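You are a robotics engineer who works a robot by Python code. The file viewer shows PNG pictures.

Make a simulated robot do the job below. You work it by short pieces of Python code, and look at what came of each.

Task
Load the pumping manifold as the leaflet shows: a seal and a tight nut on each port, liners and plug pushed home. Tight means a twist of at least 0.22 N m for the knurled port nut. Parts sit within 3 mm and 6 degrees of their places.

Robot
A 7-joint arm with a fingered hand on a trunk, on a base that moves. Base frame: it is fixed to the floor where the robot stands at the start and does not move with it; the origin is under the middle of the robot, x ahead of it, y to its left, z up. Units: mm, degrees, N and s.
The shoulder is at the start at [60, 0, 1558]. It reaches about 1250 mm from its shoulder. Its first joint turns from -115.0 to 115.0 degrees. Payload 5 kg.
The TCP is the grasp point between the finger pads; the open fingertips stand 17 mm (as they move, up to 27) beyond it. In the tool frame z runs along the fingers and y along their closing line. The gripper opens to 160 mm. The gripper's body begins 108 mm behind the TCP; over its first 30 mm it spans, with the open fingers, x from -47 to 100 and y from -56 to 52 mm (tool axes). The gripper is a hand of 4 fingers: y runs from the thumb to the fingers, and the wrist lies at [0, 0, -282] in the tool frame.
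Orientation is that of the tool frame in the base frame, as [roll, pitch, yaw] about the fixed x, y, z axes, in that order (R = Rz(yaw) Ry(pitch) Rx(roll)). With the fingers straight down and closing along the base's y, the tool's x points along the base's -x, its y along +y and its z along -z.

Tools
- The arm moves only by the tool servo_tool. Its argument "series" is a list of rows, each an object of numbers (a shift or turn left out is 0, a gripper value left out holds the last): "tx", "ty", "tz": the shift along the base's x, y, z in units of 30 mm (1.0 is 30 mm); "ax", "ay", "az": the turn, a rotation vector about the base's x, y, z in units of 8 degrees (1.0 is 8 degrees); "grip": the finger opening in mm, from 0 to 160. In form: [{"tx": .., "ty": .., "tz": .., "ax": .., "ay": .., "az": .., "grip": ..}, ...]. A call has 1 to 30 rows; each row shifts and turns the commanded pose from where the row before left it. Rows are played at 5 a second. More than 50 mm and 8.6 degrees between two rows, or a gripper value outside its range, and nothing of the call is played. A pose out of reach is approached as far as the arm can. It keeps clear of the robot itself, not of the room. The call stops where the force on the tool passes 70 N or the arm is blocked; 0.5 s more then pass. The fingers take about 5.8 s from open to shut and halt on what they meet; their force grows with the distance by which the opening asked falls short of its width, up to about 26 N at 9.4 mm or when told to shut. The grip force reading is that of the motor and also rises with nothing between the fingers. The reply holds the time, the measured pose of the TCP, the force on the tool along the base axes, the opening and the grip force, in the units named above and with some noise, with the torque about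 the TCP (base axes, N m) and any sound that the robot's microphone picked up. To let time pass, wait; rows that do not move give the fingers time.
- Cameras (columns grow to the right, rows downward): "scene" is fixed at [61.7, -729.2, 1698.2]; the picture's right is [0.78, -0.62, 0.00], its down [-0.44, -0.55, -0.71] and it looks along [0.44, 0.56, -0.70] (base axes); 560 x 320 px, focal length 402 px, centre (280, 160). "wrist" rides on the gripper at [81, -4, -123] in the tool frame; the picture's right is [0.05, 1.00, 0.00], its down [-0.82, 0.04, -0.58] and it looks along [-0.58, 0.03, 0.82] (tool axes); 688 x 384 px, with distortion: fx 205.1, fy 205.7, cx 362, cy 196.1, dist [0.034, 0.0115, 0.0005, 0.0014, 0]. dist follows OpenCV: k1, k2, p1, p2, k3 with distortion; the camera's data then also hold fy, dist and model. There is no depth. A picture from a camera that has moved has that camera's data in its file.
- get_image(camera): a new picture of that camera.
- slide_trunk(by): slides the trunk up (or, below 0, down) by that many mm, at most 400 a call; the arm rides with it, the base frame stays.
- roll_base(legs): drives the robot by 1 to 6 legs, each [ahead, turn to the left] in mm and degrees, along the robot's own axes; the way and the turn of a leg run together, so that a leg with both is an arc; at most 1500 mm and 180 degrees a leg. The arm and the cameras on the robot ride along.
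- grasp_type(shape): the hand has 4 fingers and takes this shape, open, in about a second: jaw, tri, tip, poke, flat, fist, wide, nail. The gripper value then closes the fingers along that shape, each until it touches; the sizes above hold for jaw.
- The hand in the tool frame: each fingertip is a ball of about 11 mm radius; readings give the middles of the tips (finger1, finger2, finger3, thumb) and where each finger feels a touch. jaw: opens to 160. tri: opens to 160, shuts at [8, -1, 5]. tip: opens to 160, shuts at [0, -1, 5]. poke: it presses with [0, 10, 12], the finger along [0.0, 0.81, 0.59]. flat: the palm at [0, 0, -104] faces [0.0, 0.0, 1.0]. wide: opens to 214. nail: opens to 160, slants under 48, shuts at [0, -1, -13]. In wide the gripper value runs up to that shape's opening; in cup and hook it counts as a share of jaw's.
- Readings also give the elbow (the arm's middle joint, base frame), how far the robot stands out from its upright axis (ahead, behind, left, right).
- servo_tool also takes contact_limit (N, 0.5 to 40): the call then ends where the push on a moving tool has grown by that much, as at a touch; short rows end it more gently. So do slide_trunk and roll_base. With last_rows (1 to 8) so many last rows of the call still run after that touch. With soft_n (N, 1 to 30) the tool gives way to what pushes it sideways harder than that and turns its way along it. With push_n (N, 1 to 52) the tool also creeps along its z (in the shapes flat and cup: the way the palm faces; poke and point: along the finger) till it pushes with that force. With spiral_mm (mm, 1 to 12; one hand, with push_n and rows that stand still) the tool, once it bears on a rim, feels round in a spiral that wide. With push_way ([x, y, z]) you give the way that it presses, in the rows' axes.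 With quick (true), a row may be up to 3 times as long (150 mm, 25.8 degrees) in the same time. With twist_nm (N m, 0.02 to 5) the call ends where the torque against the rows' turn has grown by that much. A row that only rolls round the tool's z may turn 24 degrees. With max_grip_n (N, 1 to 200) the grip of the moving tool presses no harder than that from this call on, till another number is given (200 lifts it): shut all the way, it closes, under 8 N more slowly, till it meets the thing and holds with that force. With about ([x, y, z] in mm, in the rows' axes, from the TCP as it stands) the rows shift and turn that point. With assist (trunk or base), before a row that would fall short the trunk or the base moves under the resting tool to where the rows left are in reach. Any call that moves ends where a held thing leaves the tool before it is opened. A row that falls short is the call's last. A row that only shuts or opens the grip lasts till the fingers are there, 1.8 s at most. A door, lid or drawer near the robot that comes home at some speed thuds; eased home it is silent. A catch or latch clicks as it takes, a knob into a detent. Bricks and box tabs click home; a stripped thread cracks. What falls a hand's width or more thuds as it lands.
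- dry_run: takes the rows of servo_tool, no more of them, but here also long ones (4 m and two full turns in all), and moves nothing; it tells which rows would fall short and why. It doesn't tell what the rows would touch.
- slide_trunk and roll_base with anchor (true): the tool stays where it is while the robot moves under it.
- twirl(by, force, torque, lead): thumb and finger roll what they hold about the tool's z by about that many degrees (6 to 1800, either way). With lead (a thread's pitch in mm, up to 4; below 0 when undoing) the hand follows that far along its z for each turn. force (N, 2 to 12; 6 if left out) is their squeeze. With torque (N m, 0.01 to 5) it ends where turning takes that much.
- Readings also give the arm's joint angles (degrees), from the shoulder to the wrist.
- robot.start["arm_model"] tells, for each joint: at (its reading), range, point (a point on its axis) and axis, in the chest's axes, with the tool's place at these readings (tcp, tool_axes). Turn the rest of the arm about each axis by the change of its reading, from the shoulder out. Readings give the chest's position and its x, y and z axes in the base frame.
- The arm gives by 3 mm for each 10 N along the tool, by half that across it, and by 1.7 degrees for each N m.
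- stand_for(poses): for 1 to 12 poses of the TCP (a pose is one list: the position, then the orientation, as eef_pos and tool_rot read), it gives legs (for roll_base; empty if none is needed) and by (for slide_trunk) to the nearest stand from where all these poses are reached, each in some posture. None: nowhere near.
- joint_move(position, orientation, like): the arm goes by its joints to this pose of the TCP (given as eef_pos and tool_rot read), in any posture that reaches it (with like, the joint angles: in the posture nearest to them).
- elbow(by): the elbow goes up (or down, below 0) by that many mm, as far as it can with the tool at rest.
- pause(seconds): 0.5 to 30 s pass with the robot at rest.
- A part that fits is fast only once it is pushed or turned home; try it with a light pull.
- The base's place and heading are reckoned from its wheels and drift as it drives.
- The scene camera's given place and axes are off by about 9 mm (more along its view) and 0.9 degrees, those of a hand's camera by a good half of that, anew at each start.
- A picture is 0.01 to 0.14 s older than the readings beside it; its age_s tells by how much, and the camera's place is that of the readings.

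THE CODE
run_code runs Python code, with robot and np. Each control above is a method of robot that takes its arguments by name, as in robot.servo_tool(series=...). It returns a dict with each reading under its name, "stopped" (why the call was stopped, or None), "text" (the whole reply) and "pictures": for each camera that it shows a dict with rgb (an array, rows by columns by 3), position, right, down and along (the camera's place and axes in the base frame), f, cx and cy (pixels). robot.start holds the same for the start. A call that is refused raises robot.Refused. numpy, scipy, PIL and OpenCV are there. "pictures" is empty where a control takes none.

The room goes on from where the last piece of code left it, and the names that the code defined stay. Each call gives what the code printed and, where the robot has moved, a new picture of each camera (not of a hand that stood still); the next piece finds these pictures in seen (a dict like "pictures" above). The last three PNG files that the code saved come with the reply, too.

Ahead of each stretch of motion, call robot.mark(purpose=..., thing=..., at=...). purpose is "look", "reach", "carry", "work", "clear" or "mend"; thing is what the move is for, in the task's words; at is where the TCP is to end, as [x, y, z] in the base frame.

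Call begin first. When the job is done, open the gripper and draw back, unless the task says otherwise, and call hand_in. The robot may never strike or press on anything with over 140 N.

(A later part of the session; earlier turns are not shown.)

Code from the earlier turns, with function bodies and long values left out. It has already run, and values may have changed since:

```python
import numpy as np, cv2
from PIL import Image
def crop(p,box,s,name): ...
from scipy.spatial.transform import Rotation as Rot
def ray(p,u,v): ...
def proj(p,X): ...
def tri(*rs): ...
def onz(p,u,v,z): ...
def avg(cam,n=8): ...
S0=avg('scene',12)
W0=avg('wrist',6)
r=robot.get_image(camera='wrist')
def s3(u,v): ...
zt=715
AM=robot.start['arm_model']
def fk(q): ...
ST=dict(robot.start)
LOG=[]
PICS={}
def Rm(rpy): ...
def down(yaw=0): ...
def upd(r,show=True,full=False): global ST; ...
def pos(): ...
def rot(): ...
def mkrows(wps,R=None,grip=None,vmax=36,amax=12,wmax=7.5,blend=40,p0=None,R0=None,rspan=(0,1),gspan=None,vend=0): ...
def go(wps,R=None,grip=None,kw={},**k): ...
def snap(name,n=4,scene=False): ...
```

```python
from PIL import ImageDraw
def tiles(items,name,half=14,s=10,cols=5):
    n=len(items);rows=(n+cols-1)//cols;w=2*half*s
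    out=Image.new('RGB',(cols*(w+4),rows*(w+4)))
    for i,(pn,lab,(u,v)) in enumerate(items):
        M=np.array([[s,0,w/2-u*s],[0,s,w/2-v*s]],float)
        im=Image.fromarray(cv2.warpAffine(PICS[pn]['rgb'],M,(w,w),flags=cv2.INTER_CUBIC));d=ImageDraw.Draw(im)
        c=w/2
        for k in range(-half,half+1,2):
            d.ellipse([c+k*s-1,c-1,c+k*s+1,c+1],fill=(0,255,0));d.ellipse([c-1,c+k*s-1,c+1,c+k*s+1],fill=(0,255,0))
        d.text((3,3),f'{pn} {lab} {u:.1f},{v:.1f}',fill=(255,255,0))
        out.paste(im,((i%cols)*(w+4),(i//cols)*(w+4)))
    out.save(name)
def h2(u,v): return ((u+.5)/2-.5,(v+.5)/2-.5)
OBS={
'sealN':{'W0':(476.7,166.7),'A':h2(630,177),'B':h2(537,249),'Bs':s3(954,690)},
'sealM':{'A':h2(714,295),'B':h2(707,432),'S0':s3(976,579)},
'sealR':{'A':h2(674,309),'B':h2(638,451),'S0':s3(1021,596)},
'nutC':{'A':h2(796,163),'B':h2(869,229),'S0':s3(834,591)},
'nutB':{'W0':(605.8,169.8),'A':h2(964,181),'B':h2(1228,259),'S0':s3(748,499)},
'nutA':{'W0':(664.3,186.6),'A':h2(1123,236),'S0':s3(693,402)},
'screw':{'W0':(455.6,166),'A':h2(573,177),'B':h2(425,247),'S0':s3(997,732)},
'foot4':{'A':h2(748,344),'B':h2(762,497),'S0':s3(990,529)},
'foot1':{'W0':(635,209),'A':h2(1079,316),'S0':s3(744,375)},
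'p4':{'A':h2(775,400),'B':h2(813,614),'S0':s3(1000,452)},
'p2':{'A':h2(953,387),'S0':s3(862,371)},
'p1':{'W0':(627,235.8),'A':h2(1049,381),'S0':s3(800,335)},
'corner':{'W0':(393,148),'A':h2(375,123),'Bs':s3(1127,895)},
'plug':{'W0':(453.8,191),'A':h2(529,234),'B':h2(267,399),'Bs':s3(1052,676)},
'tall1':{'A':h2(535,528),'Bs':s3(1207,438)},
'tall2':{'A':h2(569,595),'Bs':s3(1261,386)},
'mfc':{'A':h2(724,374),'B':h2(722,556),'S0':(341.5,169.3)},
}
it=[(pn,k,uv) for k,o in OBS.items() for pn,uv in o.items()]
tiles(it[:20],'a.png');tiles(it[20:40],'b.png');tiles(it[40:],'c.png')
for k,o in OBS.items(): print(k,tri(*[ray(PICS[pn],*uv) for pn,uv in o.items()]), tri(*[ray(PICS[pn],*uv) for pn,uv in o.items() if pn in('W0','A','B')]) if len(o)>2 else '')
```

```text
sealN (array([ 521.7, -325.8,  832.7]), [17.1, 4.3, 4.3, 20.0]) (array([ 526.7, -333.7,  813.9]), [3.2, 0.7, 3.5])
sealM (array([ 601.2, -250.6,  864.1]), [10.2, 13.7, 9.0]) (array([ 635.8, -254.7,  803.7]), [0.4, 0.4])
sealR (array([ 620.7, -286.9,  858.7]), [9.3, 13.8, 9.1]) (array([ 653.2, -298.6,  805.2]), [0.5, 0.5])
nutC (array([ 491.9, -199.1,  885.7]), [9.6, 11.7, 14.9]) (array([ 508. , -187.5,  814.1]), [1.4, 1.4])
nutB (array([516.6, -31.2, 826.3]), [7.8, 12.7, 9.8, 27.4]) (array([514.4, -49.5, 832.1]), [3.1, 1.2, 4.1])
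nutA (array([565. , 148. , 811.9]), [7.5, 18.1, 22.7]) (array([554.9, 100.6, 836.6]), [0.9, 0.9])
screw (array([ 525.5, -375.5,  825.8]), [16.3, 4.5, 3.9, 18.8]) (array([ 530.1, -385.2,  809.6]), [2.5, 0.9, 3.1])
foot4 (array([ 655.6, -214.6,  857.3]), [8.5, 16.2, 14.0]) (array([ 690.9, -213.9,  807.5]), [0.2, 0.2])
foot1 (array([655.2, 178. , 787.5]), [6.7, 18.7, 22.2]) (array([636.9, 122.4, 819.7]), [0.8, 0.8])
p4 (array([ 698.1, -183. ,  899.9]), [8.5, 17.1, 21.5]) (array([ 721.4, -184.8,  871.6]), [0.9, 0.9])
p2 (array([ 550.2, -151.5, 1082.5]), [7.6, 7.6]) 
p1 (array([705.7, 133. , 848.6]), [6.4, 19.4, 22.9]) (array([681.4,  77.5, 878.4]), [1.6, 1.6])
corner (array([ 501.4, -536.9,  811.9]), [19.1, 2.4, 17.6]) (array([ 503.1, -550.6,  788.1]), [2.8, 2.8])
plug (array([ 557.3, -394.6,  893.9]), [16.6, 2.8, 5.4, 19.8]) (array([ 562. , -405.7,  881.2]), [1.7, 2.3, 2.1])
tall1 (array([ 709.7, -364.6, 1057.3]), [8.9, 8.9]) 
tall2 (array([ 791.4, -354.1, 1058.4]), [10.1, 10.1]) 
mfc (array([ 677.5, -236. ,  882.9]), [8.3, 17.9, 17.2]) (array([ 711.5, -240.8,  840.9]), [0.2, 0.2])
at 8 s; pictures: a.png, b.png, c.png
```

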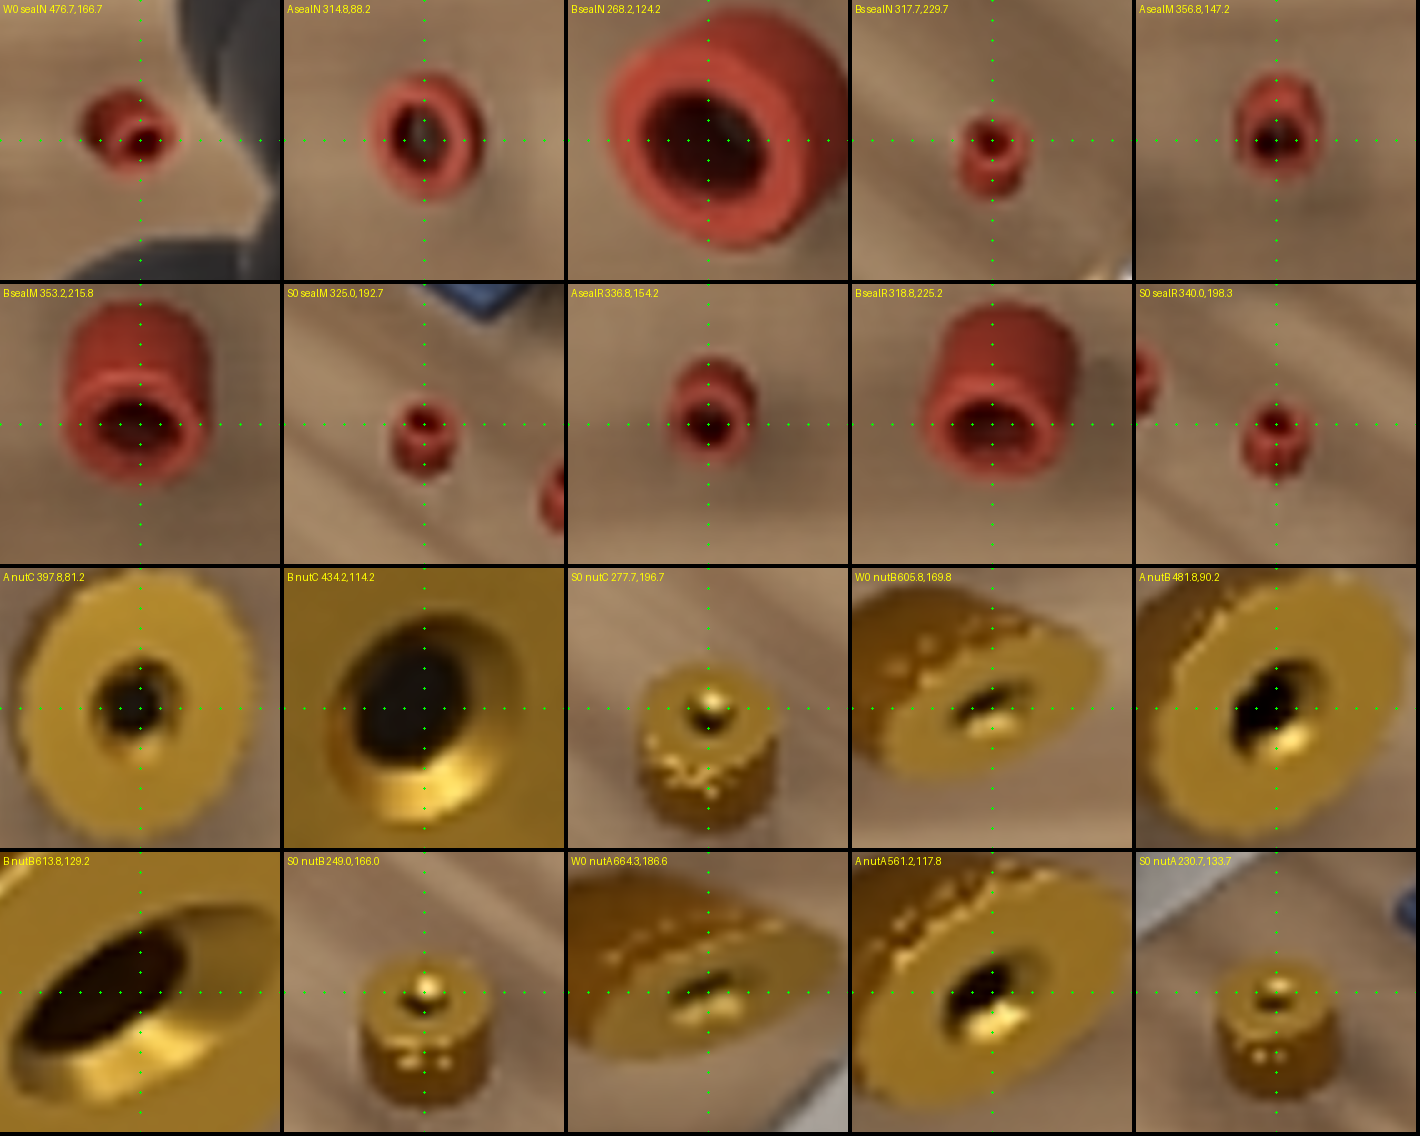

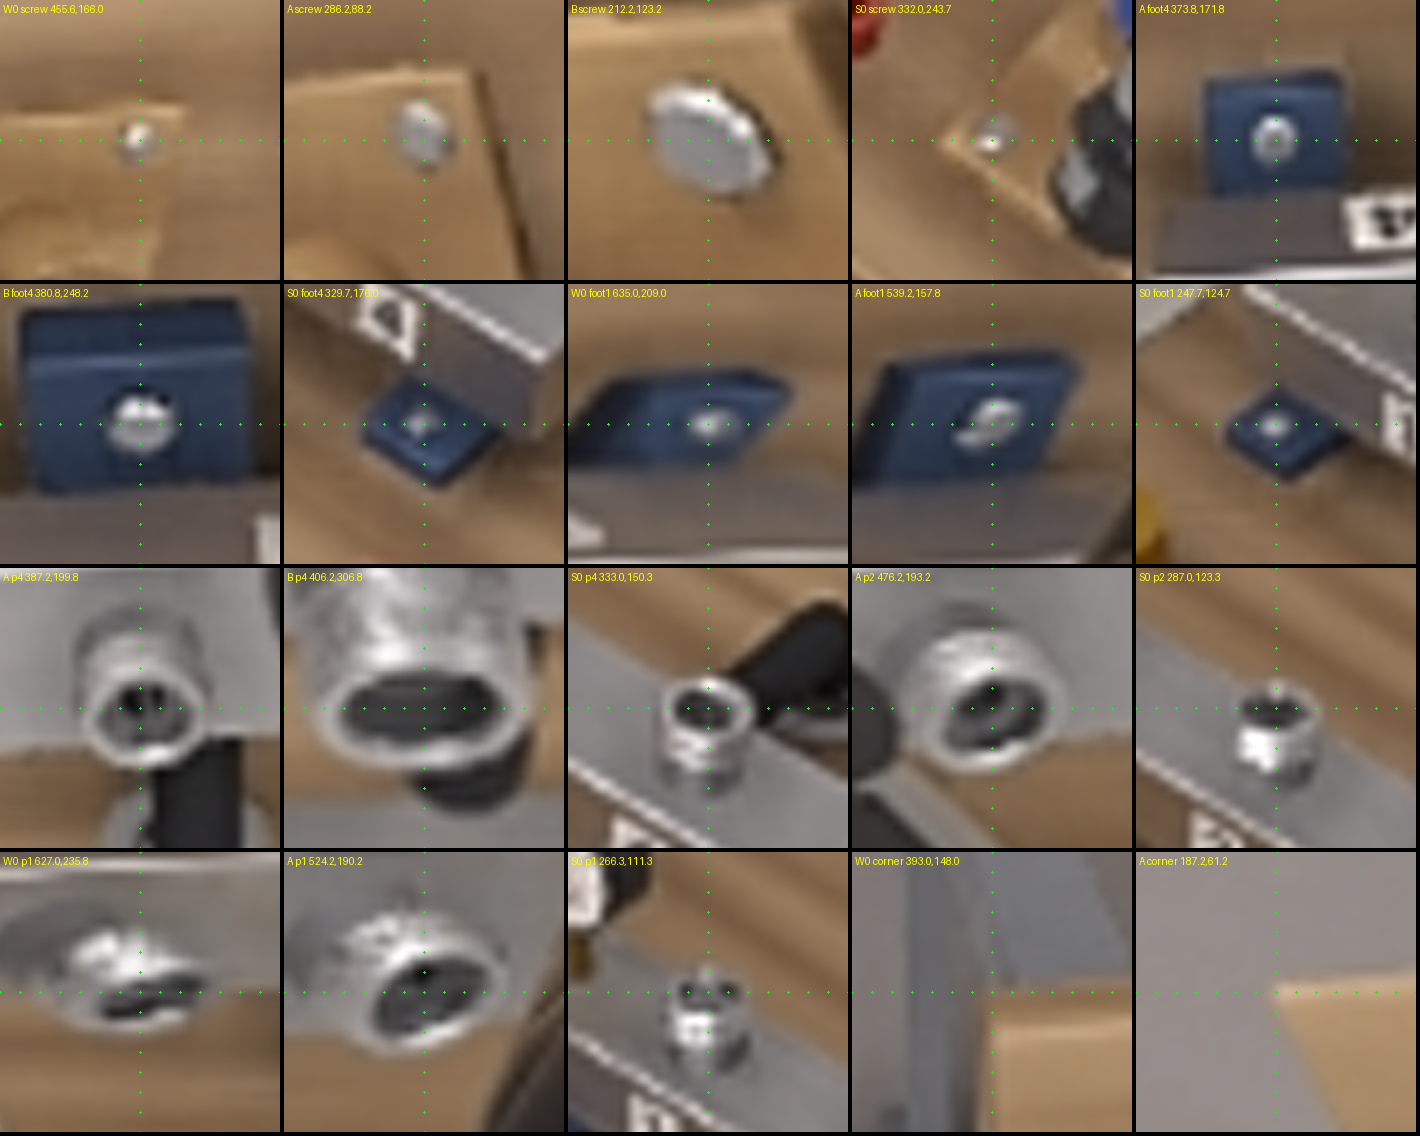

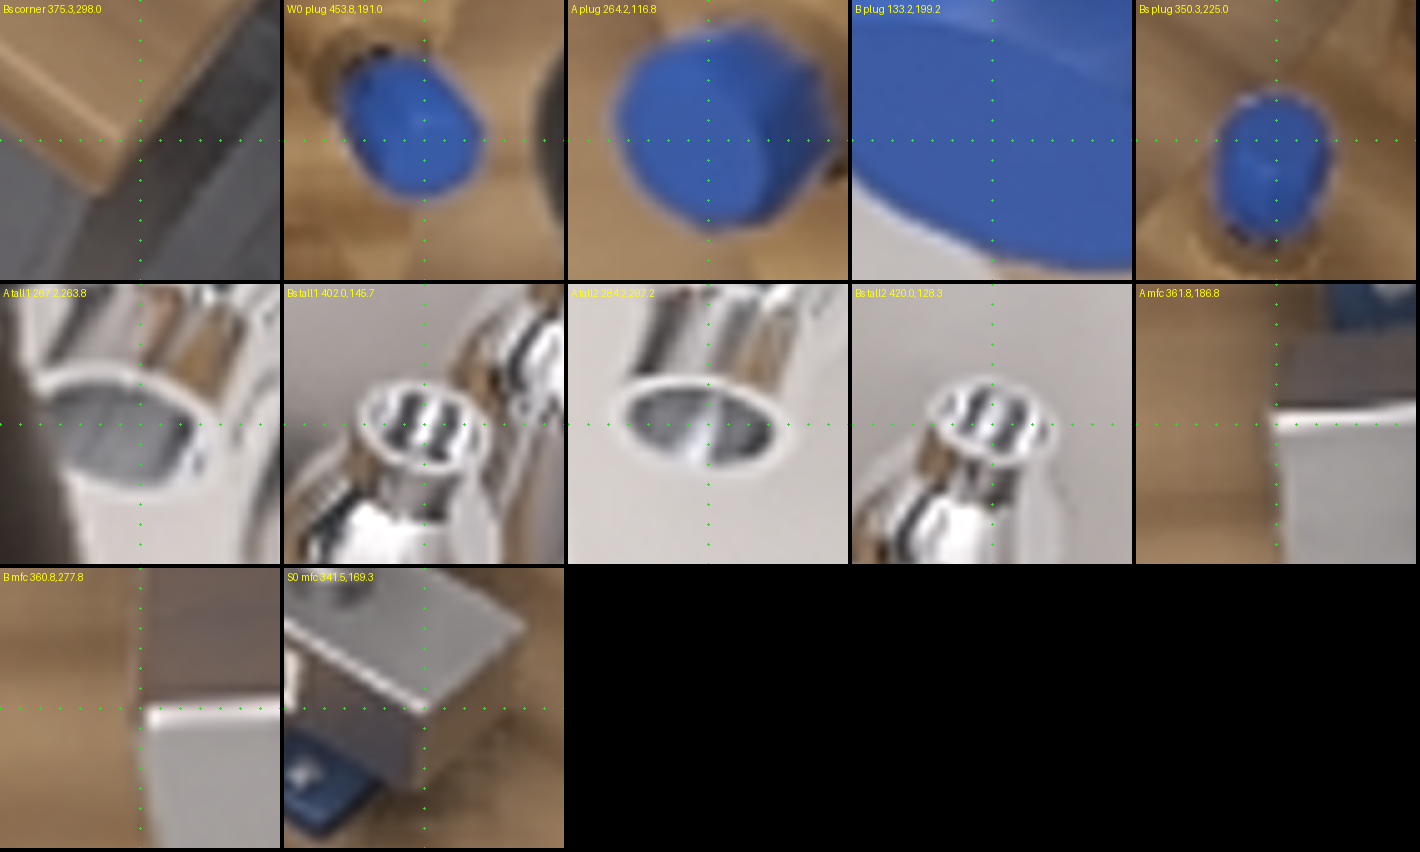

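```python
def adj(k,pn,du,dv): u,v=OBS[k][pn];OBS[k][pn]=(u+du,v+dv)
for a in [('sealN','W0',.3,.3),('sealN','A',-.4,-.2),('sealN','B',-.2,.3),('sealM','A',0,.1),('sealM','B',-.3,.1),('sealM','S0',-.1,-.4),('sealR','B',-.2,0),('sealR','S0',-.1,-.2),
('nutC','A',-.2,-.1),('nutC','B',0,.8),('nutC','S0',.1,.2),('nutB','W0',0,.1),('nutB','A',.2,.1),('nutB','B',.2,.8),('nutB','S0',0,.3),('nutA','W0',-.1,.6),('nutA','A',.1,.2),('nutA','S0',.1,.1),
('screw','A',-.4,-.5),('screw','B',0,.4),('screw','S0',.1,-.5),('foot4','A',-.2,.1),('foot4','B',.1,.4),('foot4','S0',-.2,-.3),('foot1','W0',.6,0),('foot1','A',-.1,0),('foot1','S0',-.1,-.1),
('p4','A',.3,.8),('p4','B',-.3,0),('p4','S0',-.2,0),('p2','A',.2,.7),('p2','S0',-.1,.3),('p1','W0',.8,.5),('p1','A',.7,.5),('p1','S0',.1,.2),('corner','W0',-.3,2.8),('corner','A',-.3,-.4),('corner','Bs',-1.2,.3),
('plug','W0',.6,1.4),('plug','A',-2,-.4),('tall1','A',-2,1.0),('tall1','Bs',0,.3),('tall2','A',-.7,.1),('tall2','Bs',0,-.2),('mfc','A',-.4,-.2),('mfc','B',.5,.9)]: adj(*a)
def tipw(pn,i):
    s=PICS[pn]['st'];return np.array(s['eef_pos'])+Rm(s['tool_rot']).apply(s['fingertips'][i])
it=[(pn,str(i),proj(PICS[pn],tipw(pn,i))) for pn,i in [('W0',0),('W0',1),('W0',2),('W0',3),('B',1),('B',3),('Bs',0),('Bs',1),('Bs',3),('As',0),('As',1),('As',3)]]
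tiles(it,'a.png',half=26,s=7,cols=4)
for pn in('W0','A','B'):
    p=PICS[pn];s=p['st'];R=Rm(s['tool_rot']);print(R.inv().apply(p['position']-s['eef_pos']).round(2),R.inv().apply([p['right'],p['down'],p['along']]).round(4).tolist())
crop(PICS['As'],(0,0,560,320),2,'b.png')
```

```text
[  80.69   -3.7  -121.84] [[0.052, 0.9987, -0.0004], [-0.8154, 0.0422, -0.5775], [-0.5767, 0.0303, 0.8164]]
[  79.9   -4.4 -121.6] [[0.0503, 0.9987, 0.0007], [-0.8146, 0.0414, -0.5785], [-0.5779, 0.0286, 0.8157]]
[  81.    -3.5 -121.4] [[0.0513, 0.9987, 0.0002], [-0.8149, 0.042, -0.5781], [-0.5773, 0.0296, 0.816]]
at 8 s; pictures: a.png, b.png
```

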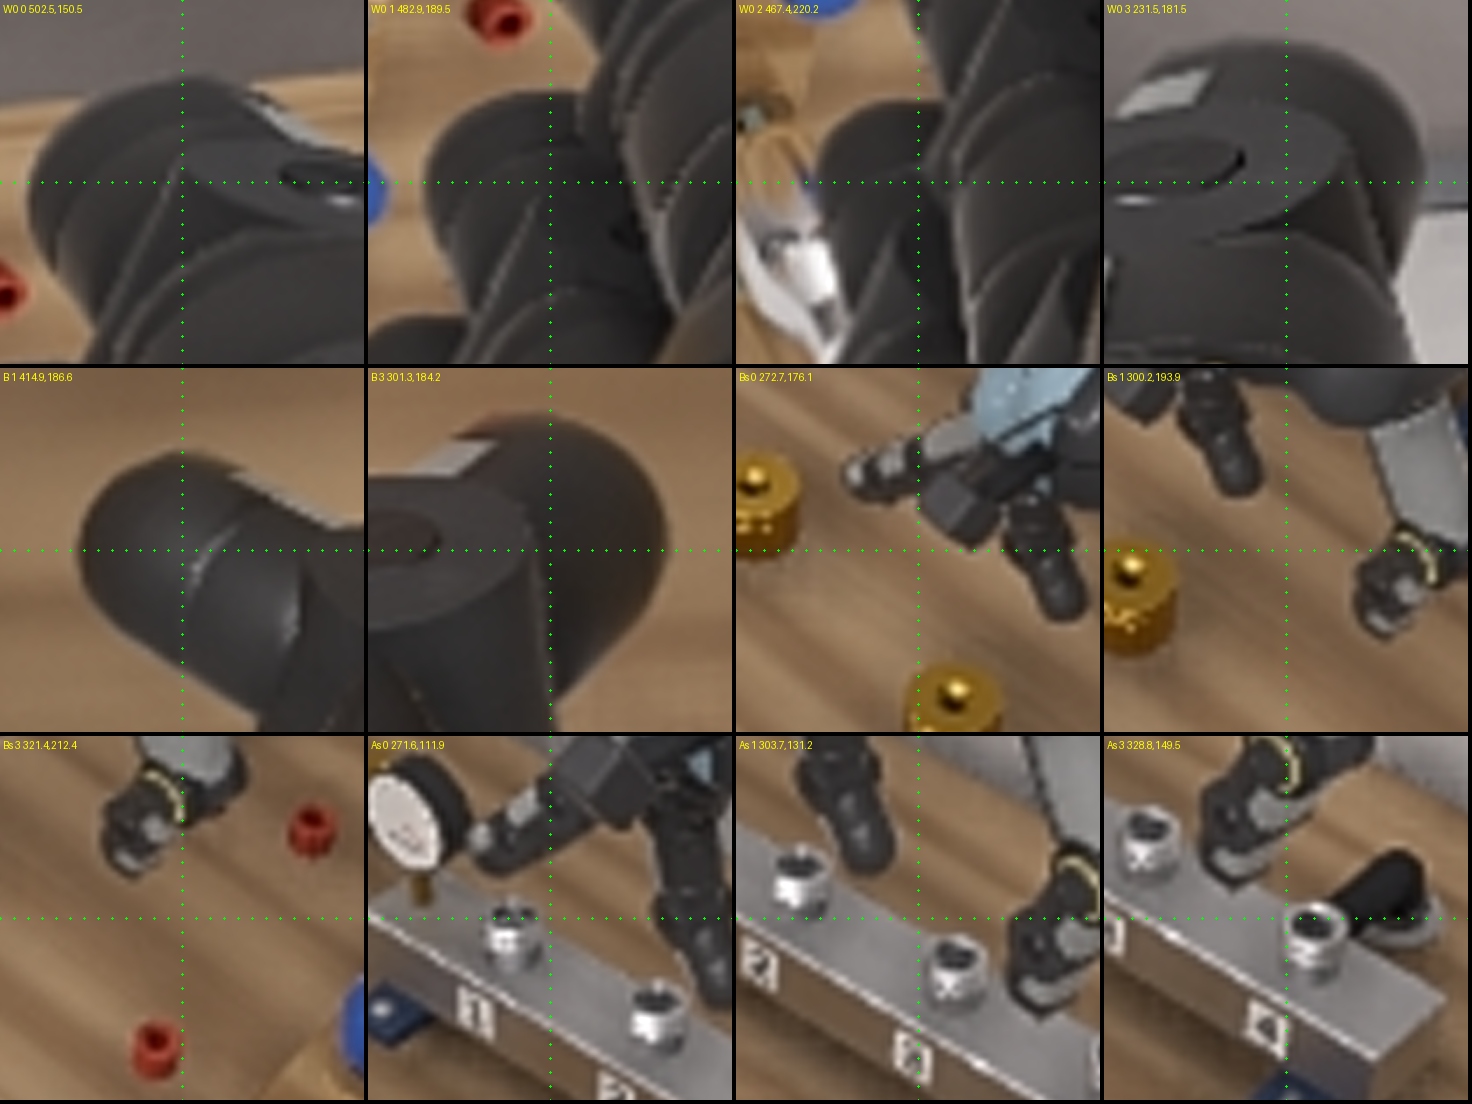

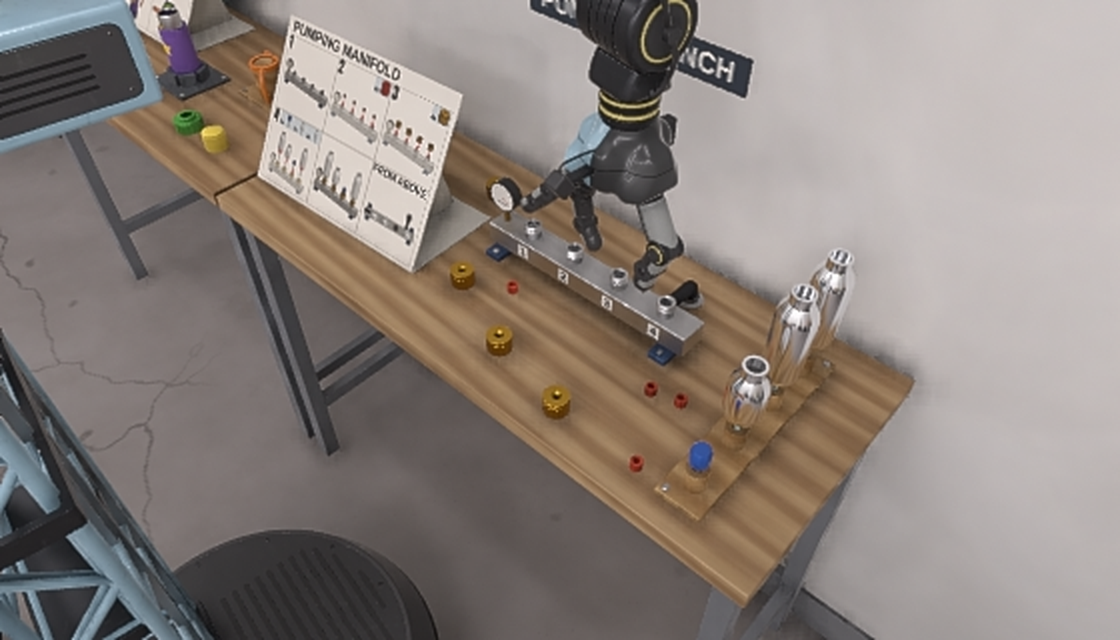

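```python
from scipy.optimize import least_squares
CAL=np.zeros(12)
def corr(p,cal=None,ex=None):
    cal=CAL if cal is None else cal
    c=cal[:6] if 'dist' in p else cal[6:]
    if ex is not None: c=c+ex
    A=np.array([p['right'],p['down'],p['along']]).T
    U,_,V=np.linalg.svd(A);A=U@V
    A2=A@Rot.from_rotvec(np.radians(c[3:])).as_matrix()
    return dict(p,position=p['position']+A@c[:3],right=A2[:,0],down=A2[:,1],along=A2[:,2])
def C(pn): return corr(PICS[pn],ex=EX.get(pn))
EX={}
KNOWN=[]
for pn,i,d in [('Bs',1,(-6.9,-11)),('As',1,(-7.4,-10.3)),('Bs',3,(-7.7,-9.7)),('As',3,(-7.7,-9.3)),('Bs',0,(-7.4,-10.3)),('As',0,(-7.6,-10.3))]:
    KNOWN.append((pn,tipw(pn,i),proj(PICS[pn],tipw(pn,i))+d,.7))
from scipy.ndimage import map_coordinates,gaussian_filter
def sphfit(pn,X,r,a0,a1):
    p=PICS[pn];g=gaussian_filter(p['rgb'].astype(float).mean(2),.5);c=proj(p,X)
    rp=r/np.linalg.norm(X-p['position'])*p['f'];E=[]
    for a in np.radians(np.linspace(a0,a1,30)):
        t=np.linspace(rp*.7,rp*1.7,120);pr=map_coordinates(g,[c[1]+t*np.sin(a),c[0]+t*np.cos(a)],order=3)
        k=np.argmax(np.gradient(pr));E.append(ray(p,c[0]+t[k]*np.cos(a),c[1]+t[k]*np.sin(a))[1])
    E=np.array(E);n=np.linalg.lstsq(E,np.ones(len(E)),rcond=None)[0];ca=1/np.linalg.norm(n);n*=ca
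    uv=proj(p,p['position']+100*n);return uv,uv-c,np.sqrt(1-ca*ca)*np.linalg.norm(X-p['position'])
def toolpt(pn,x):
    # a point of the tool frame, through the camera's own pose
    p=PICS[pn];A=np.array([p['right'],p['down'],p['along']]).T
    return p['position']+A@AT@(np.array(x,float)-CT)
AT=np.array([[0.0512,0.9987,0.0002],[-0.8150,0.0419,-0.5780],[-0.5773,0.0295,0.8160]]);CT=np.array([80.6,-3.9,-121.6])
for pn,x,r,a0,a1 in [('B',[0,39.4,5.8],11,125,260),('B',[0,-43.1,4.1],13,-90,45),('A',[0,39.4,5.8],11,140,260),('W0',[30,90.9,7],11,170,270),('W0',[0,90.3,7],11,170,270),('W0',[0,-92,3.6],13,-90,0)]:
    X=toolpt(pn,x);f=sphfit(pn,X,r,a0,a1);print(pn,x,f)
    if pn=='B':KNOWN.append((pn,X,f[0],.7))
SAMEZ=[['sealN','sealM','sealR','sealL'],['nutA','nutB','nutC','nutD'],['foot1','foot4'],['p1','p2','p3','p4'],['tall1','tall2']]
PRI=[]
PT={}
def BA(show=True):
    global CAL,PT,EX
    ks=list(OBS);wn=sorted({pn for o in OBS.values() for pn in o if 'dist' in PICS[pn]})
    x0=np.r_[CAL,np.concatenate([PT[k] if k in PT else tri(*[ray(C(pn),*uv) for pn,uv in OBS[k].items()])[0] for k in ks]),np.zeros(6*len(wn))]
    names={pn for o in OBS.values() for pn in o}|{k[0] for k in KNOWN}
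    def res(x,rep=False):
        P=dict(zip(ks,x[12:12+3*len(ks)].reshape(-1,3)));E=dict(zip(wn,x[12+3*len(ks):].reshape(-1,6)))
        cs={pn:corr(PICS[pn],x[:12],E.get(pn)) for pn in names}
        r=[x[:12]/np.array([3,3,4,.4,.4,.4,7,7,12,1,1,1])]
        for e in E.values(): r.append(e/np.array([.3,.3,.3,.05,.05,.05]))
        for k in ks:
            e=[(proj(cs[pn],P[k])-uv) for pn,uv in OBS[k].items()]
            if rep: print(k,P[k].round(1),dict(zip(OBS[k],np.round(e,1).tolist())))
            r+= [q/.35 for q in e]
        for pn,X,uv,s in KNOWN:
            e=proj(corr(PICS[pn],x[:12]),X)-uv;r.append(e/s)
            if rep: print(pn,e.round(1),end=';')
        for g in SAMEZ:
            z=np.array([P[k][2] for k in g if k in P])
            if len(z)>1:r.append((z-z.mean())/.2)
        if all(k in P for k in('p1','p2','p4')): r.append((P['p2']-(2*P['p1']+P['p4'])/3)/.1)
        if all(k in P for k in('p1','p3','p4')): r.append((P['p3']-(P['p1']+2*P['p4'])/3)/.1)
        for k,ax,v,s in PRI: r.append([(P[k][ax]-v)/s])
        return np.concatenate(r)
    s=least_squares(res,x0,loss='soft_l1',f_scale=2)
    CAL=s.x[:12];PT=dict(zip(ks,s.x[12:12+3*len(ks)].reshape(-1,3)));EX=dict(zip(wn,s.x[12+3*len(ks):].reshape(-1,6)))
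    sd=np.sqrt(np.diag(np.linalg.inv(s.jac.T@s.jac)))
    if show:
        res(s.x,True);print('\ncal',CAL.round(2),'sd',sd[:12].round(2),'ptsd',sd[12:15].round(1))
BA()
```

```text
B [0, 39.4, 5.8] (array([413.85790828, 186.72592596]), array([-1.24328392, -1.03416146]), np.float64(9.97651592522898))
B [0, -43.1, 4.1] (array([300.21960034, 182.69744839]), array([-1.7314238 , -1.40515065]), np.float64(12.441860687124061))
A [0, 39.4, 5.8] (array([413.03394813, 186.91345795]), array([-2.04632198, -0.8666107 ]), np.float64(9.457438054838459))
W0 [30, 90.9, 7] (array([497.96133228, 151.79629984]), array([-5.10631344,  0.32538035]), np.float64(9.852666165068534))
W0 [0, 90.3, 7] (array([480.29900878, 190.20076004]), array([-3.18727769,  0.41239225]), np.float64(10.164043385190901))
W0 [0, -92, 3.6] (array([231.42178368, 178.42029578]), array([ 0.37862101, -2.93493735]), np.float64(11.908593716432916))
sealN [ 524.6 -333.4  813.4] {'W0': [-0.0, -0.4], 'A': [0.1, -0.2], 'B': [0.0, 0.2], 'Bs': [0.1, 0.0]}
sealM [ 628.4 -253.4  813.3] {'A': [0.3, -0.4], 'B': [-0.0, 0.3], 'S0': [0.2, 0.2]}
sealR [ 646.1 -295.9  813.4] {'A': [-0.0, -0.4], 'B': [0.1, 0.3], 'S0': [0.2, 0.2]}
nutC [ 504.9 -190.2  827.9] {'A': [0.0, -0.0], 'B': [0.0, 0.1], 'S0': [-0.0, 0.2]}
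nutB [512.3 -45.5 827.9] {'W0': [-0.0, -0.2], 'A': [0.0, -0.2], 'B': [0.1, 0.2], 'S0': [0.1, 0.3]}
nutA [552.6 109.5 827.9] {'W0': [0.2, -0.3], 'A': [-0.2, 0.3], 'S0': [-0.1, 0.1]}
screw [ 528.4 -385.1  809.1] {'W0': [-0.1, 0.2], 'A': [-0.0, -0.0], 'B': [0.1, -0.2], 'S0': [0.3, -0.3]}
foot4 [ 685.  -213.5  812.5] {'A': [0.1, -0.0], 'B': [-0.2, -0.1], 'S0': [-0.0, -0.4]}
foot1 [633.2 128.5 812.5] {'W0': [-0.2, 0.2], 'A': [0.1, -0.4], 'S0': [0.0, -0.3]}
p4 [ 720.5 -183.1  871.2] {'A': [0.1, 0.0], 'B': [-0.1, 0.0], 'S0': [-0.1, 0.2]}
p2 [693.7  -4.2 871.2] {'A': [0.1, 0.2], 'S0': [-0.0, -0.1]}
p1 [680.3  85.3 871.2] {'W0': [0.0, -0.1], 'A': [-0.3, -0.1], 'S0': [-0.3, -0.2]}
corner [ 503.9 -550.   792.7] {'W0': [-0.1, 0.7], 'A': [-0.1, 0.1], 'Bs': [-0.7, 0.4]}
plug [ 561.1 -404.8  883.2] {'W0': [0.1, -0.1], 'A': [0.0, 0.6], 'B': [-0.1, -0.3], 'Bs': [0.2, -0.6]}
tall1 [ 738.4 -382.3 1026.5] {'A': [0.1, 0.0], 'Bs': [0.0, 0.2]}
tall2 [ 826.9 -368.9 1026.5] {'A': [-0.0, 0.1], 'Bs': [-0.1, 0.0]}
mfc [ 704.2 -239.3  846.6] {'A': [0.3, -0.0], 'B': [-0.1, 0.1], 'S0': [0.0, 0.2]}
Bs [-0.2  0.3];As [-0.3  0. ];Bs [ 0.4 -1.5];As [-0.2 -1.4];Bs [0.4 0.1];As [-0.   0.4];B [-0.3  0.1];B [ 0.1 -0.2];
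cal [  1.08   2.51   0.2    0.6    0.04  -0.29   0.76   3.54 -10.1   -1.26
   0.98   0.5 ] sd [0.43 0.51 1.07 0.14 0.09 0.13 3.13 3.37 2.19 0.17 0.17 0.17] ptsd [0.9 0.6 1.2]
at 8 s; pictures: none, as the robot has not moved
```

```python
def projN(p,X): return np.array([proj(p,x) for x in X])
def circ(c,r,n=72,R=None,a=(0,360)):
    t=np.radians(np.linspace(*a,n));X=np.c_[r*np.cos(t),r*np.sin(t),0*t]
    return np.array(c)+(X if R is None else R.apply(X))
def over(items,name,w=460,cols=3):
    n=len(items);rows=(n+cols-1)//cols;out=Image.new('RGB',(min(n,cols)*(w+4),rows*(w+4)))
    for i,it in enumerate(items):
        pn,cs=it[:2];p=C(pn);U=[projN(p,circ(c[0],c[1],40,c[2] if len(c)>2 else None)) for c in cs];A=np.vstack(U)
        m=(A.max(0)+A.min(0))/2;half=(A.max(0)-A.min(0)).max()*.62+3
        if len(it)>2: half=it[2]
        s=w/2/half
        M=np.array([[s,0,w/2-m[0]*s],[0,s,w/2-m[1]*s]])
        im=Image.fromarray(cv2.warpAffine(p['rgb'],M,(w,w),flags=cv2.INTER_CUBIC));d=ImageDraw.Draw(im)
        for j,u in enumerate(U):
            for q in (u-m)*s+w/2: d.ellipse([q[0]-1,q[1]-1,q[0]+1,q[1]+1],fill=[(0,255,0),(0,255,255),(255,0,255),(255,255,0)][j%4])
        d.text((3,3),f'{pn} s={s:.2f} c={m.round(1)}',fill=(255,255,0))
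        out.paste(im,((i%cols)*(w+4),(i//cols)*(w+4)))
    out.save(name)
Z=np.array([0,0,1.])
def seal(c): return [(c,8),(c,4.5),(c-14*Z,8)]
def nut(c): return [(c,19),(c,7.5),(c-28*Z,19)]
def port(c): return [(c,12),(c,9),(c-24*Z,12)]
over([('B',seal(PT['sealN'])),('B',seal(PT['sealM'])),('B',port(PT['p4'])),('A',port(PT['p4'])),('B',nut(PT['nutC'])),('B',nut(PT['nutB']))],'a.png')
crop(PICS['B'],(100,90,300,230),6,'b.png')
crop(PICS['As'],(315,110,445,270),7,'c.png')
print(onz(C('S0'),*s3(768,427),813.4),onz(C('A'),*h2(1009,283),813.4),onz(C('S0'),*s3(746,276),828))
for k,(u,v,h) in dict(leafR=(618,408,0),leafL=(387,265,0),leafB=(738,327,0)).items():print(k,onz(C('S0'),*s3(u,v),799))
for z in (940,960,980):print(onz(C('S0'),*s3(1133,548),z))
for z in (880,900,920):print('gauge',onz(C('S0'),*s3(758,292),z))
for z in (1000,1050,1100):print('leaftop',onz(C('S0'),*s3(694,141),z))
```

```text
[601.   40.5 813.4] [601.8  42.2 813.4] [732.4 258.  828. ]
leafR [499.2 182.5 799. ]
leafL [416.4 594.6 799. ]
leafB [687.  214.8 799. ]
[ 671.9 -381.7  940. ]
[ 655.8 -391.   960. ]
[ 639.6 -400.3  980. ]
gauge [684.9 166.1 880. ]
gauge [669.6 144.2 900. ]
gauge [654.3 122.2 920. ]
leaftop [ 704.1  303.  1000. ]
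leaftop [ 658.  229. 1050.]
leaftop [ 611.9  155.  1100. ]
at 8 s; pictures: a.png, b.png, c.png
```

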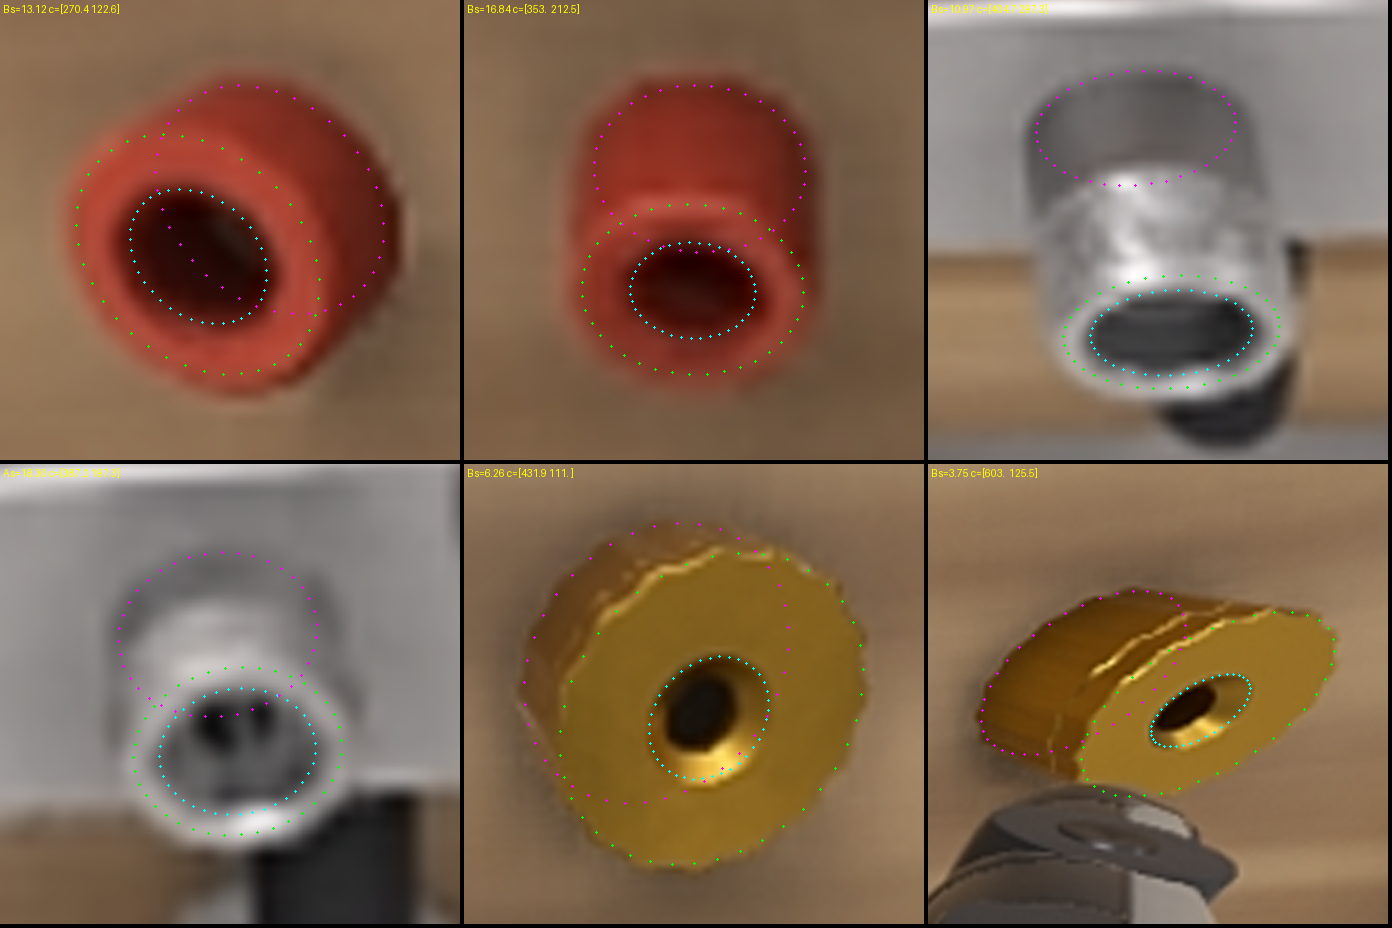

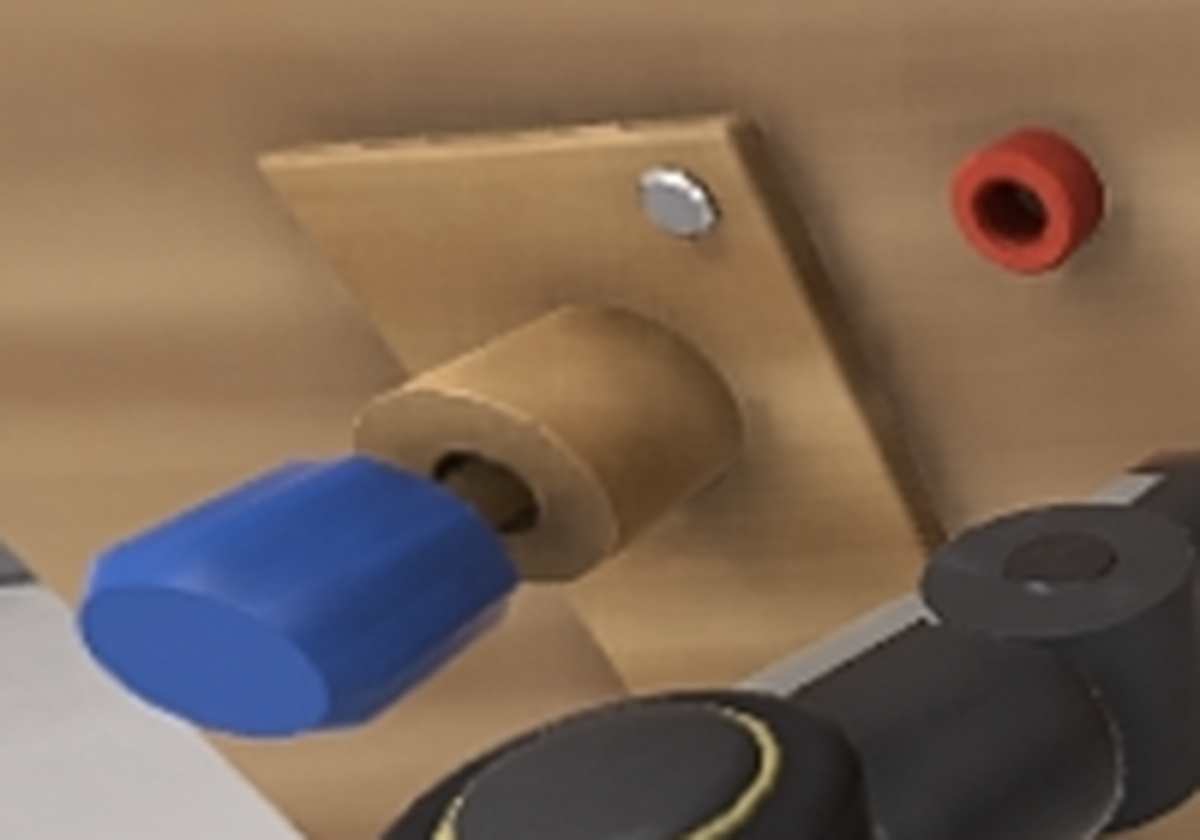

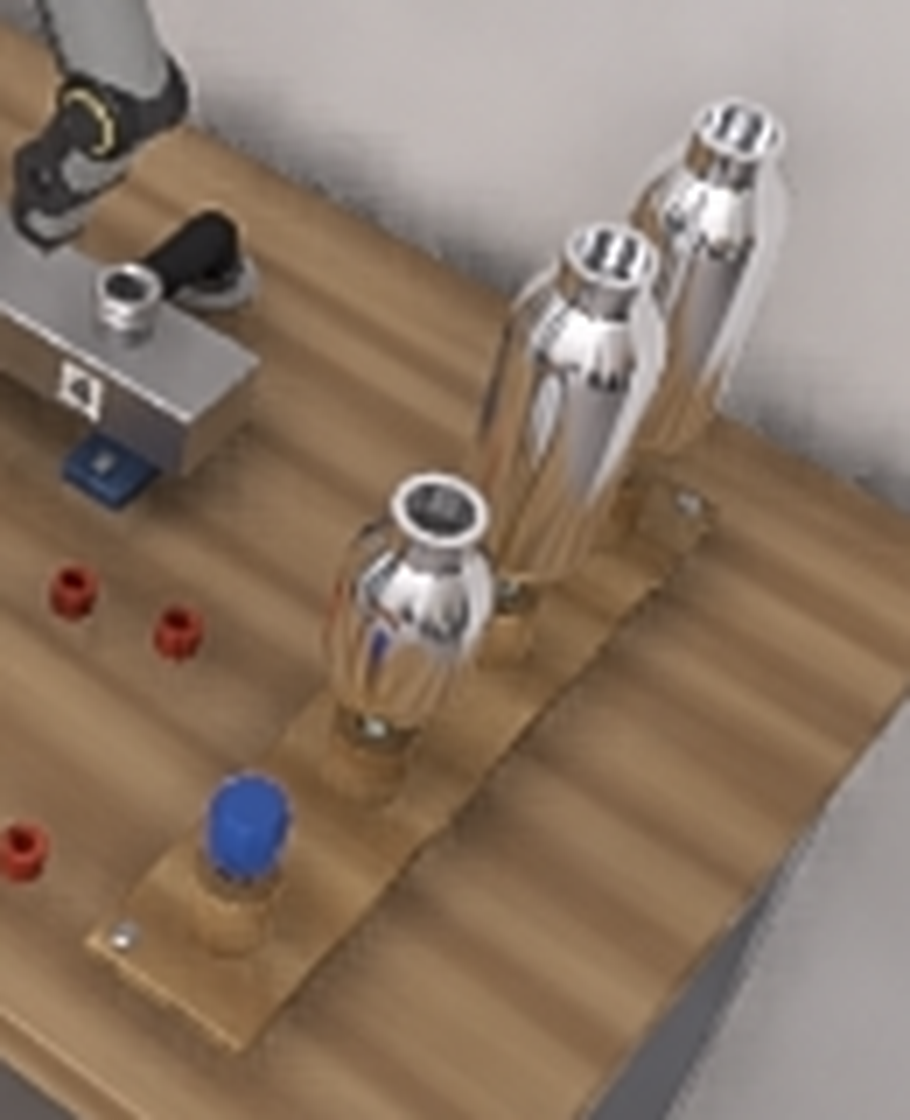

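```python
def seal(c): return [(c,9),(c,5),(c-14*Z,9)]
def port(c): return [(c,13.5),(c,9.8),(c-24*Z,13.5)]
s=PT['sealN']
robot.mark(purpose='reach',thing='seal',at=[s[0],s[1],817])
go([[s[0],s[1]+3,862],[s[0],s[1],840]],down(-22),grip=30,vmax=20,amax=8,blend=30)
snap('C')
over([('C',seal(PT['sealN']),40),('C',seal(PT['sealN'])),('C',seal(PT['sealM'])),('C',seal(PT['sealR'])),('C',port(PT['p4']))],'a.png')
```

```text
t: 9.7 | eef_pos: [524.0, -333.6, 840.1] | tool_rot: [179.8, 0.1, 157.9] | force: [-0.3, -0.5, -0.6] | ft_torque: [-0.04, -0.04, 0.01] | finger_gap: 30.0 | grasp_force: 0.1 | shape: tip | fingertips: [[29.8, 125.6, -14.6], [-0.1, 24.7, 6.5], [-30.0, 124.9, -15.4], [-0.2, -27.0, 4.3]] | joint angles: [38.8, 57.9, 3.7, 111.8, -15.7, 10.8, -89.3] | joints allow a turn about the tool's z of: [340.0, -130.0]
at 10 s; pictures: scene, wrist, a.png
```

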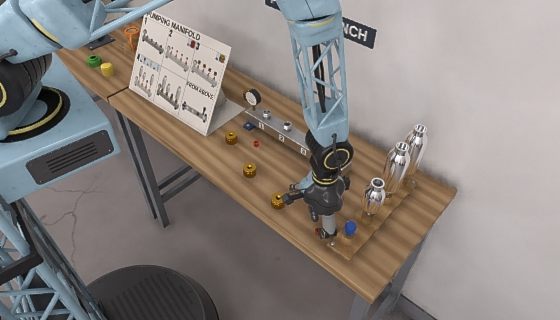

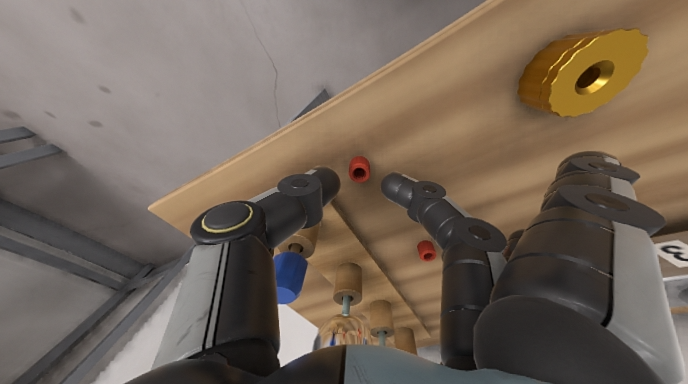

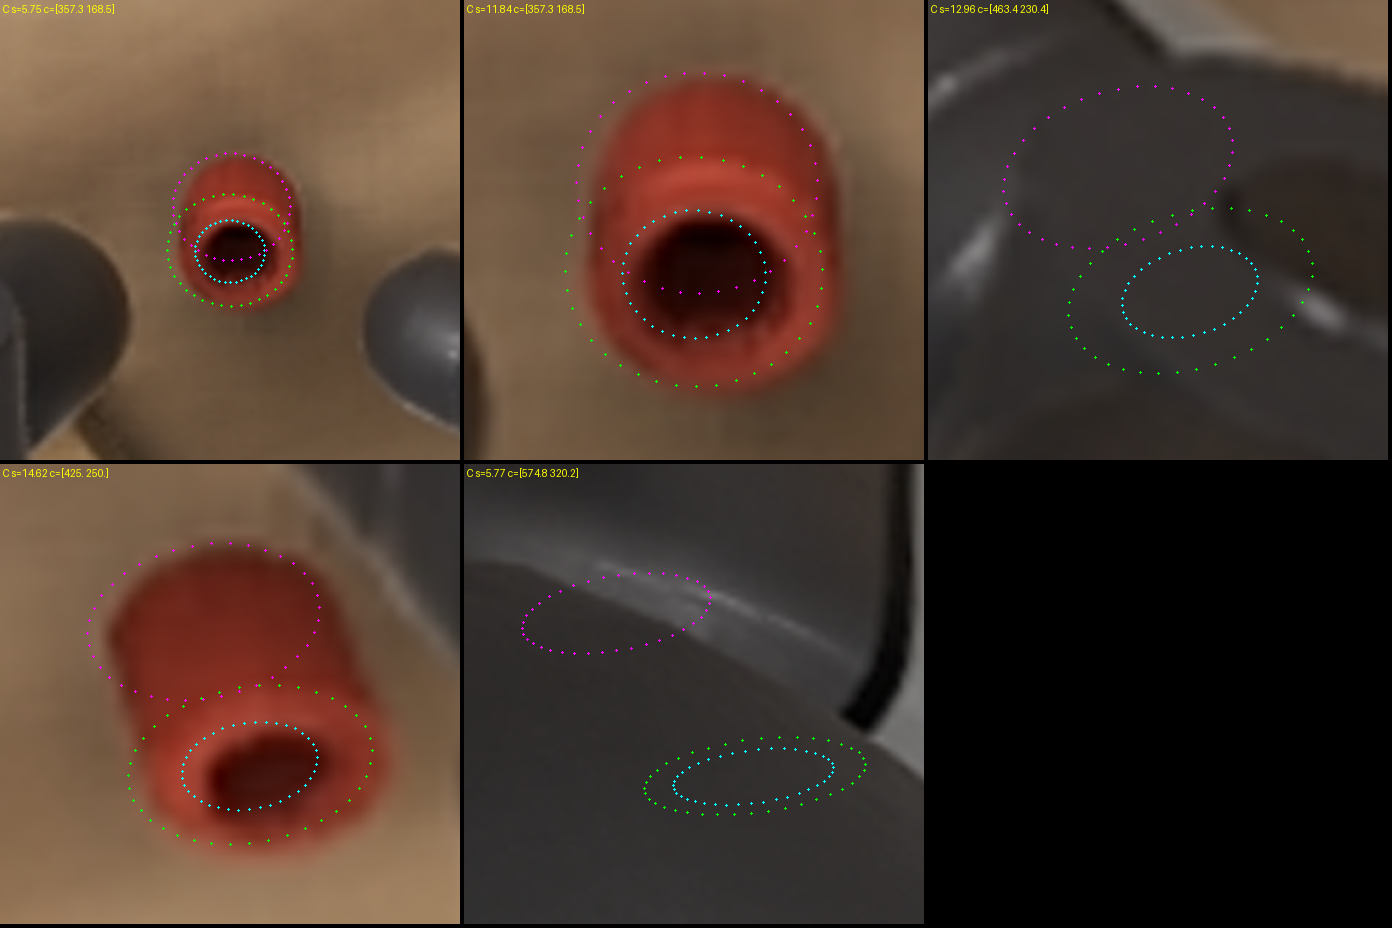

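```python
def redobs(pn,c,R=None):
    p=C(pn);ax=Z if R is None else R.apply(Z)
    U=np.vstack([projN(p,circ(c,9,R=R)),projN(p,circ(c-14*ax,9,R=R))]);m=U.mean(0);s=8;half=26;w=2*half*s
    im=cv2.warpAffine(p['rgb'],np.array([[s,0,w/2-m[0]*s],[0,s,w/2-m[1]*s]]),(w,w),flags=cv2.INTER_CUBIC).astype(float)
    k=((im[...,0]-im[...,1])/(im[...,0]+im[...,1]+1)>.30).astype(np.uint8)
    cs=max(cv2.findContours(k,cv2.RETR_EXTERNAL,cv2.CHAIN_APPROX_NONE)[0],key=cv2.contourArea)
    M=cv2.moments(cv2.convexHull(cs));M2=cv2.moments(cv2.convexHull(np.float32((U-m)*s+w/2)))
    d=np.array([M['m10']/M['m00']-M2['m10']/M2['m00'],M['m01']/M['m00']-M2['m01']/M2['m00']])/s
    print(pn,'shift',d.round(2),'size',round((M['m00']/M2['m00'])**.5,3))
    return tuple(proj(p,c)+d)
for k in('sealN','sealR'): OBS[k]['C']=redobs('C',PT[k])
for k in('sealN','sealR','sealM'): redobs('B',PT[k]);redobs('A',PT[k])
for pn,x,r,a0,a1 in [('C',[0,24.9,6.2],11,125,260),('C',[0,-27.3,4.2],13,-90,45)]:
    X=toolpt(pn,x);f=sphfit(pn,X,r,a0,a1);print(pn,x,f);KNOWN.append((pn,X,f[0],.7))
BA()
crop(PICS['C'],(260,210,450,370),7,'a.png')
```

```text
C shift [1.71 0.55] size 0.991
C shift [1.34 0.41] size 0.988
B shift [0.45 0.46] size 0.978
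A shift [0.28 0.45] size 0.934
B shift [0.13 0.15] size 0.973
A shift [19.99 -6.77] size 0.94
B shift [-0.12  0.03] size 0.979
A shift [-0.06  0.07] size 0.931
C [0, 24.9, 6.2] (array([393.95897531, 185.68548581]), array([-1.43528063, -0.92501998]), np.float64(9.89089465426078))
C [0, -27.3, 4.2] (array([323.29814384, 183.43079494]), array([-0.74288901, -1.55788884]), np.float64(11.840174255284944))
sealN [ 525.1 -332.9  813.7] {'W0': [0.1, -0.3], 'A': [0.1, -0.2], 'B': [0.1, 0.3], 'Bs': [0.1, -0.1], 'C': [-0.2, -0.0]}
sealM [ 628.6 -253.2  813.7] {'A': [0.3, -0.5], 'B': [-0.0, 0.3], 'S0': [0.2, 0.2]}
sealR [ 646.5 -295.4  813.7] {'A': [0.1, -0.4], 'B': [0.2, 0.4], 'S0': [0.1, 0.2], 'C': [-0.2, -0.0]}
nutC [ 505.3 -190.1  828.1] {'A': [-0.0, -0.0], 'B': [0.1, 0.1], 'S0': [0.0, 0.2]}
nutB [512.6 -45.5 828.1] {'W0': [-0.1, -0.2], 'A': [0.0, -0.2], 'B': [0.1, 0.2], 'S0': [0.1, 0.3]}
nutA [552.8 109.8 828.1] {'W0': [0.2, -0.3], 'A': [-0.1, 0.3], 'S0': [-0.1, 0.1]}
screw [ 529.  -384.9  808.9] {'W0': [-0.0, 0.2], 'A': [-0.0, -0.0], 'B': [0.1, -0.2], 'S0': [0.4, -0.3]}
foot4 [ 685.2 -213.2  812.9] {'A': [0.1, -0.0], 'B': [-0.1, -0.1], 'S0': [-0.0, -0.4]}
foot1 [633.3 128.7 812.9] {'W0': [-0.2, 0.2], 'A': [0.1, -0.4], 'S0': [0.0, -0.3]}
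p4 [ 720.6 -182.9  871.6] {'A': [0.1, -0.0], 'B': [-0.1, 0.1], 'S0': [-0.1, 0.2]}
p2 [693.8  -4.  871.6] {'A': [0.1, 0.2], 'S0': [-0.0, -0.1]}
p1 [680.4  85.5 871.6] {'W0': [-0.0, -0.1], 'A': [-0.3, -0.0], 'S0': [-0.3, -0.2]}
corner [ 504.7 -549.7  792.2] {'W0': [-0.0, 0.8], 'A': [-0.1, 0.1], 'Bs': [-0.7, 0.4]}
plug [ 561.6 -404.6  883. ] {'W0': [0.1, -0.1], 'A': [0.0, 0.6], 'B': [-0.1, -0.3], 'Bs': [0.2, -0.5]}
tall1 [ 738.4 -382.  1026.6] {'A': [0.1, 0.1], 'Bs': [0.0, 0.2]}
tall2 [ 827.1 -368.5 1026.6] {'A': [-0.0, 0.1], 'Bs': [-0.1, 0.1]}
mfc [ 704.4 -239.   846.8] {'A': [0.3, -0.0], 'B': [-0.1, 0.1], 'S0': [0.0, 0.2]}
Bs [-0.3  0.4];As [-0.3  0. ];Bs [ 0.3 -1.4];As [-0.3 -1.4];Bs [0.4 0.2];As [-0.   0.4];B [0.1 0. ];B [ 0.2 -0.3];C [ 0.2 -0.2];C [-0.7 -0. ];
cal [ 0.72  2.35  0.55  0.54  0.1  -0.3   1.16  4.63 -9.36 -1.19  0.96  0.45] sd [0.35 0.4  0.91 0.12 0.08 0.11 3.13 3.36 2.12 0.17 0.17 0.15] ptsd [0.7 0.5 1.1]
at 10 s; pictures: a.png
```

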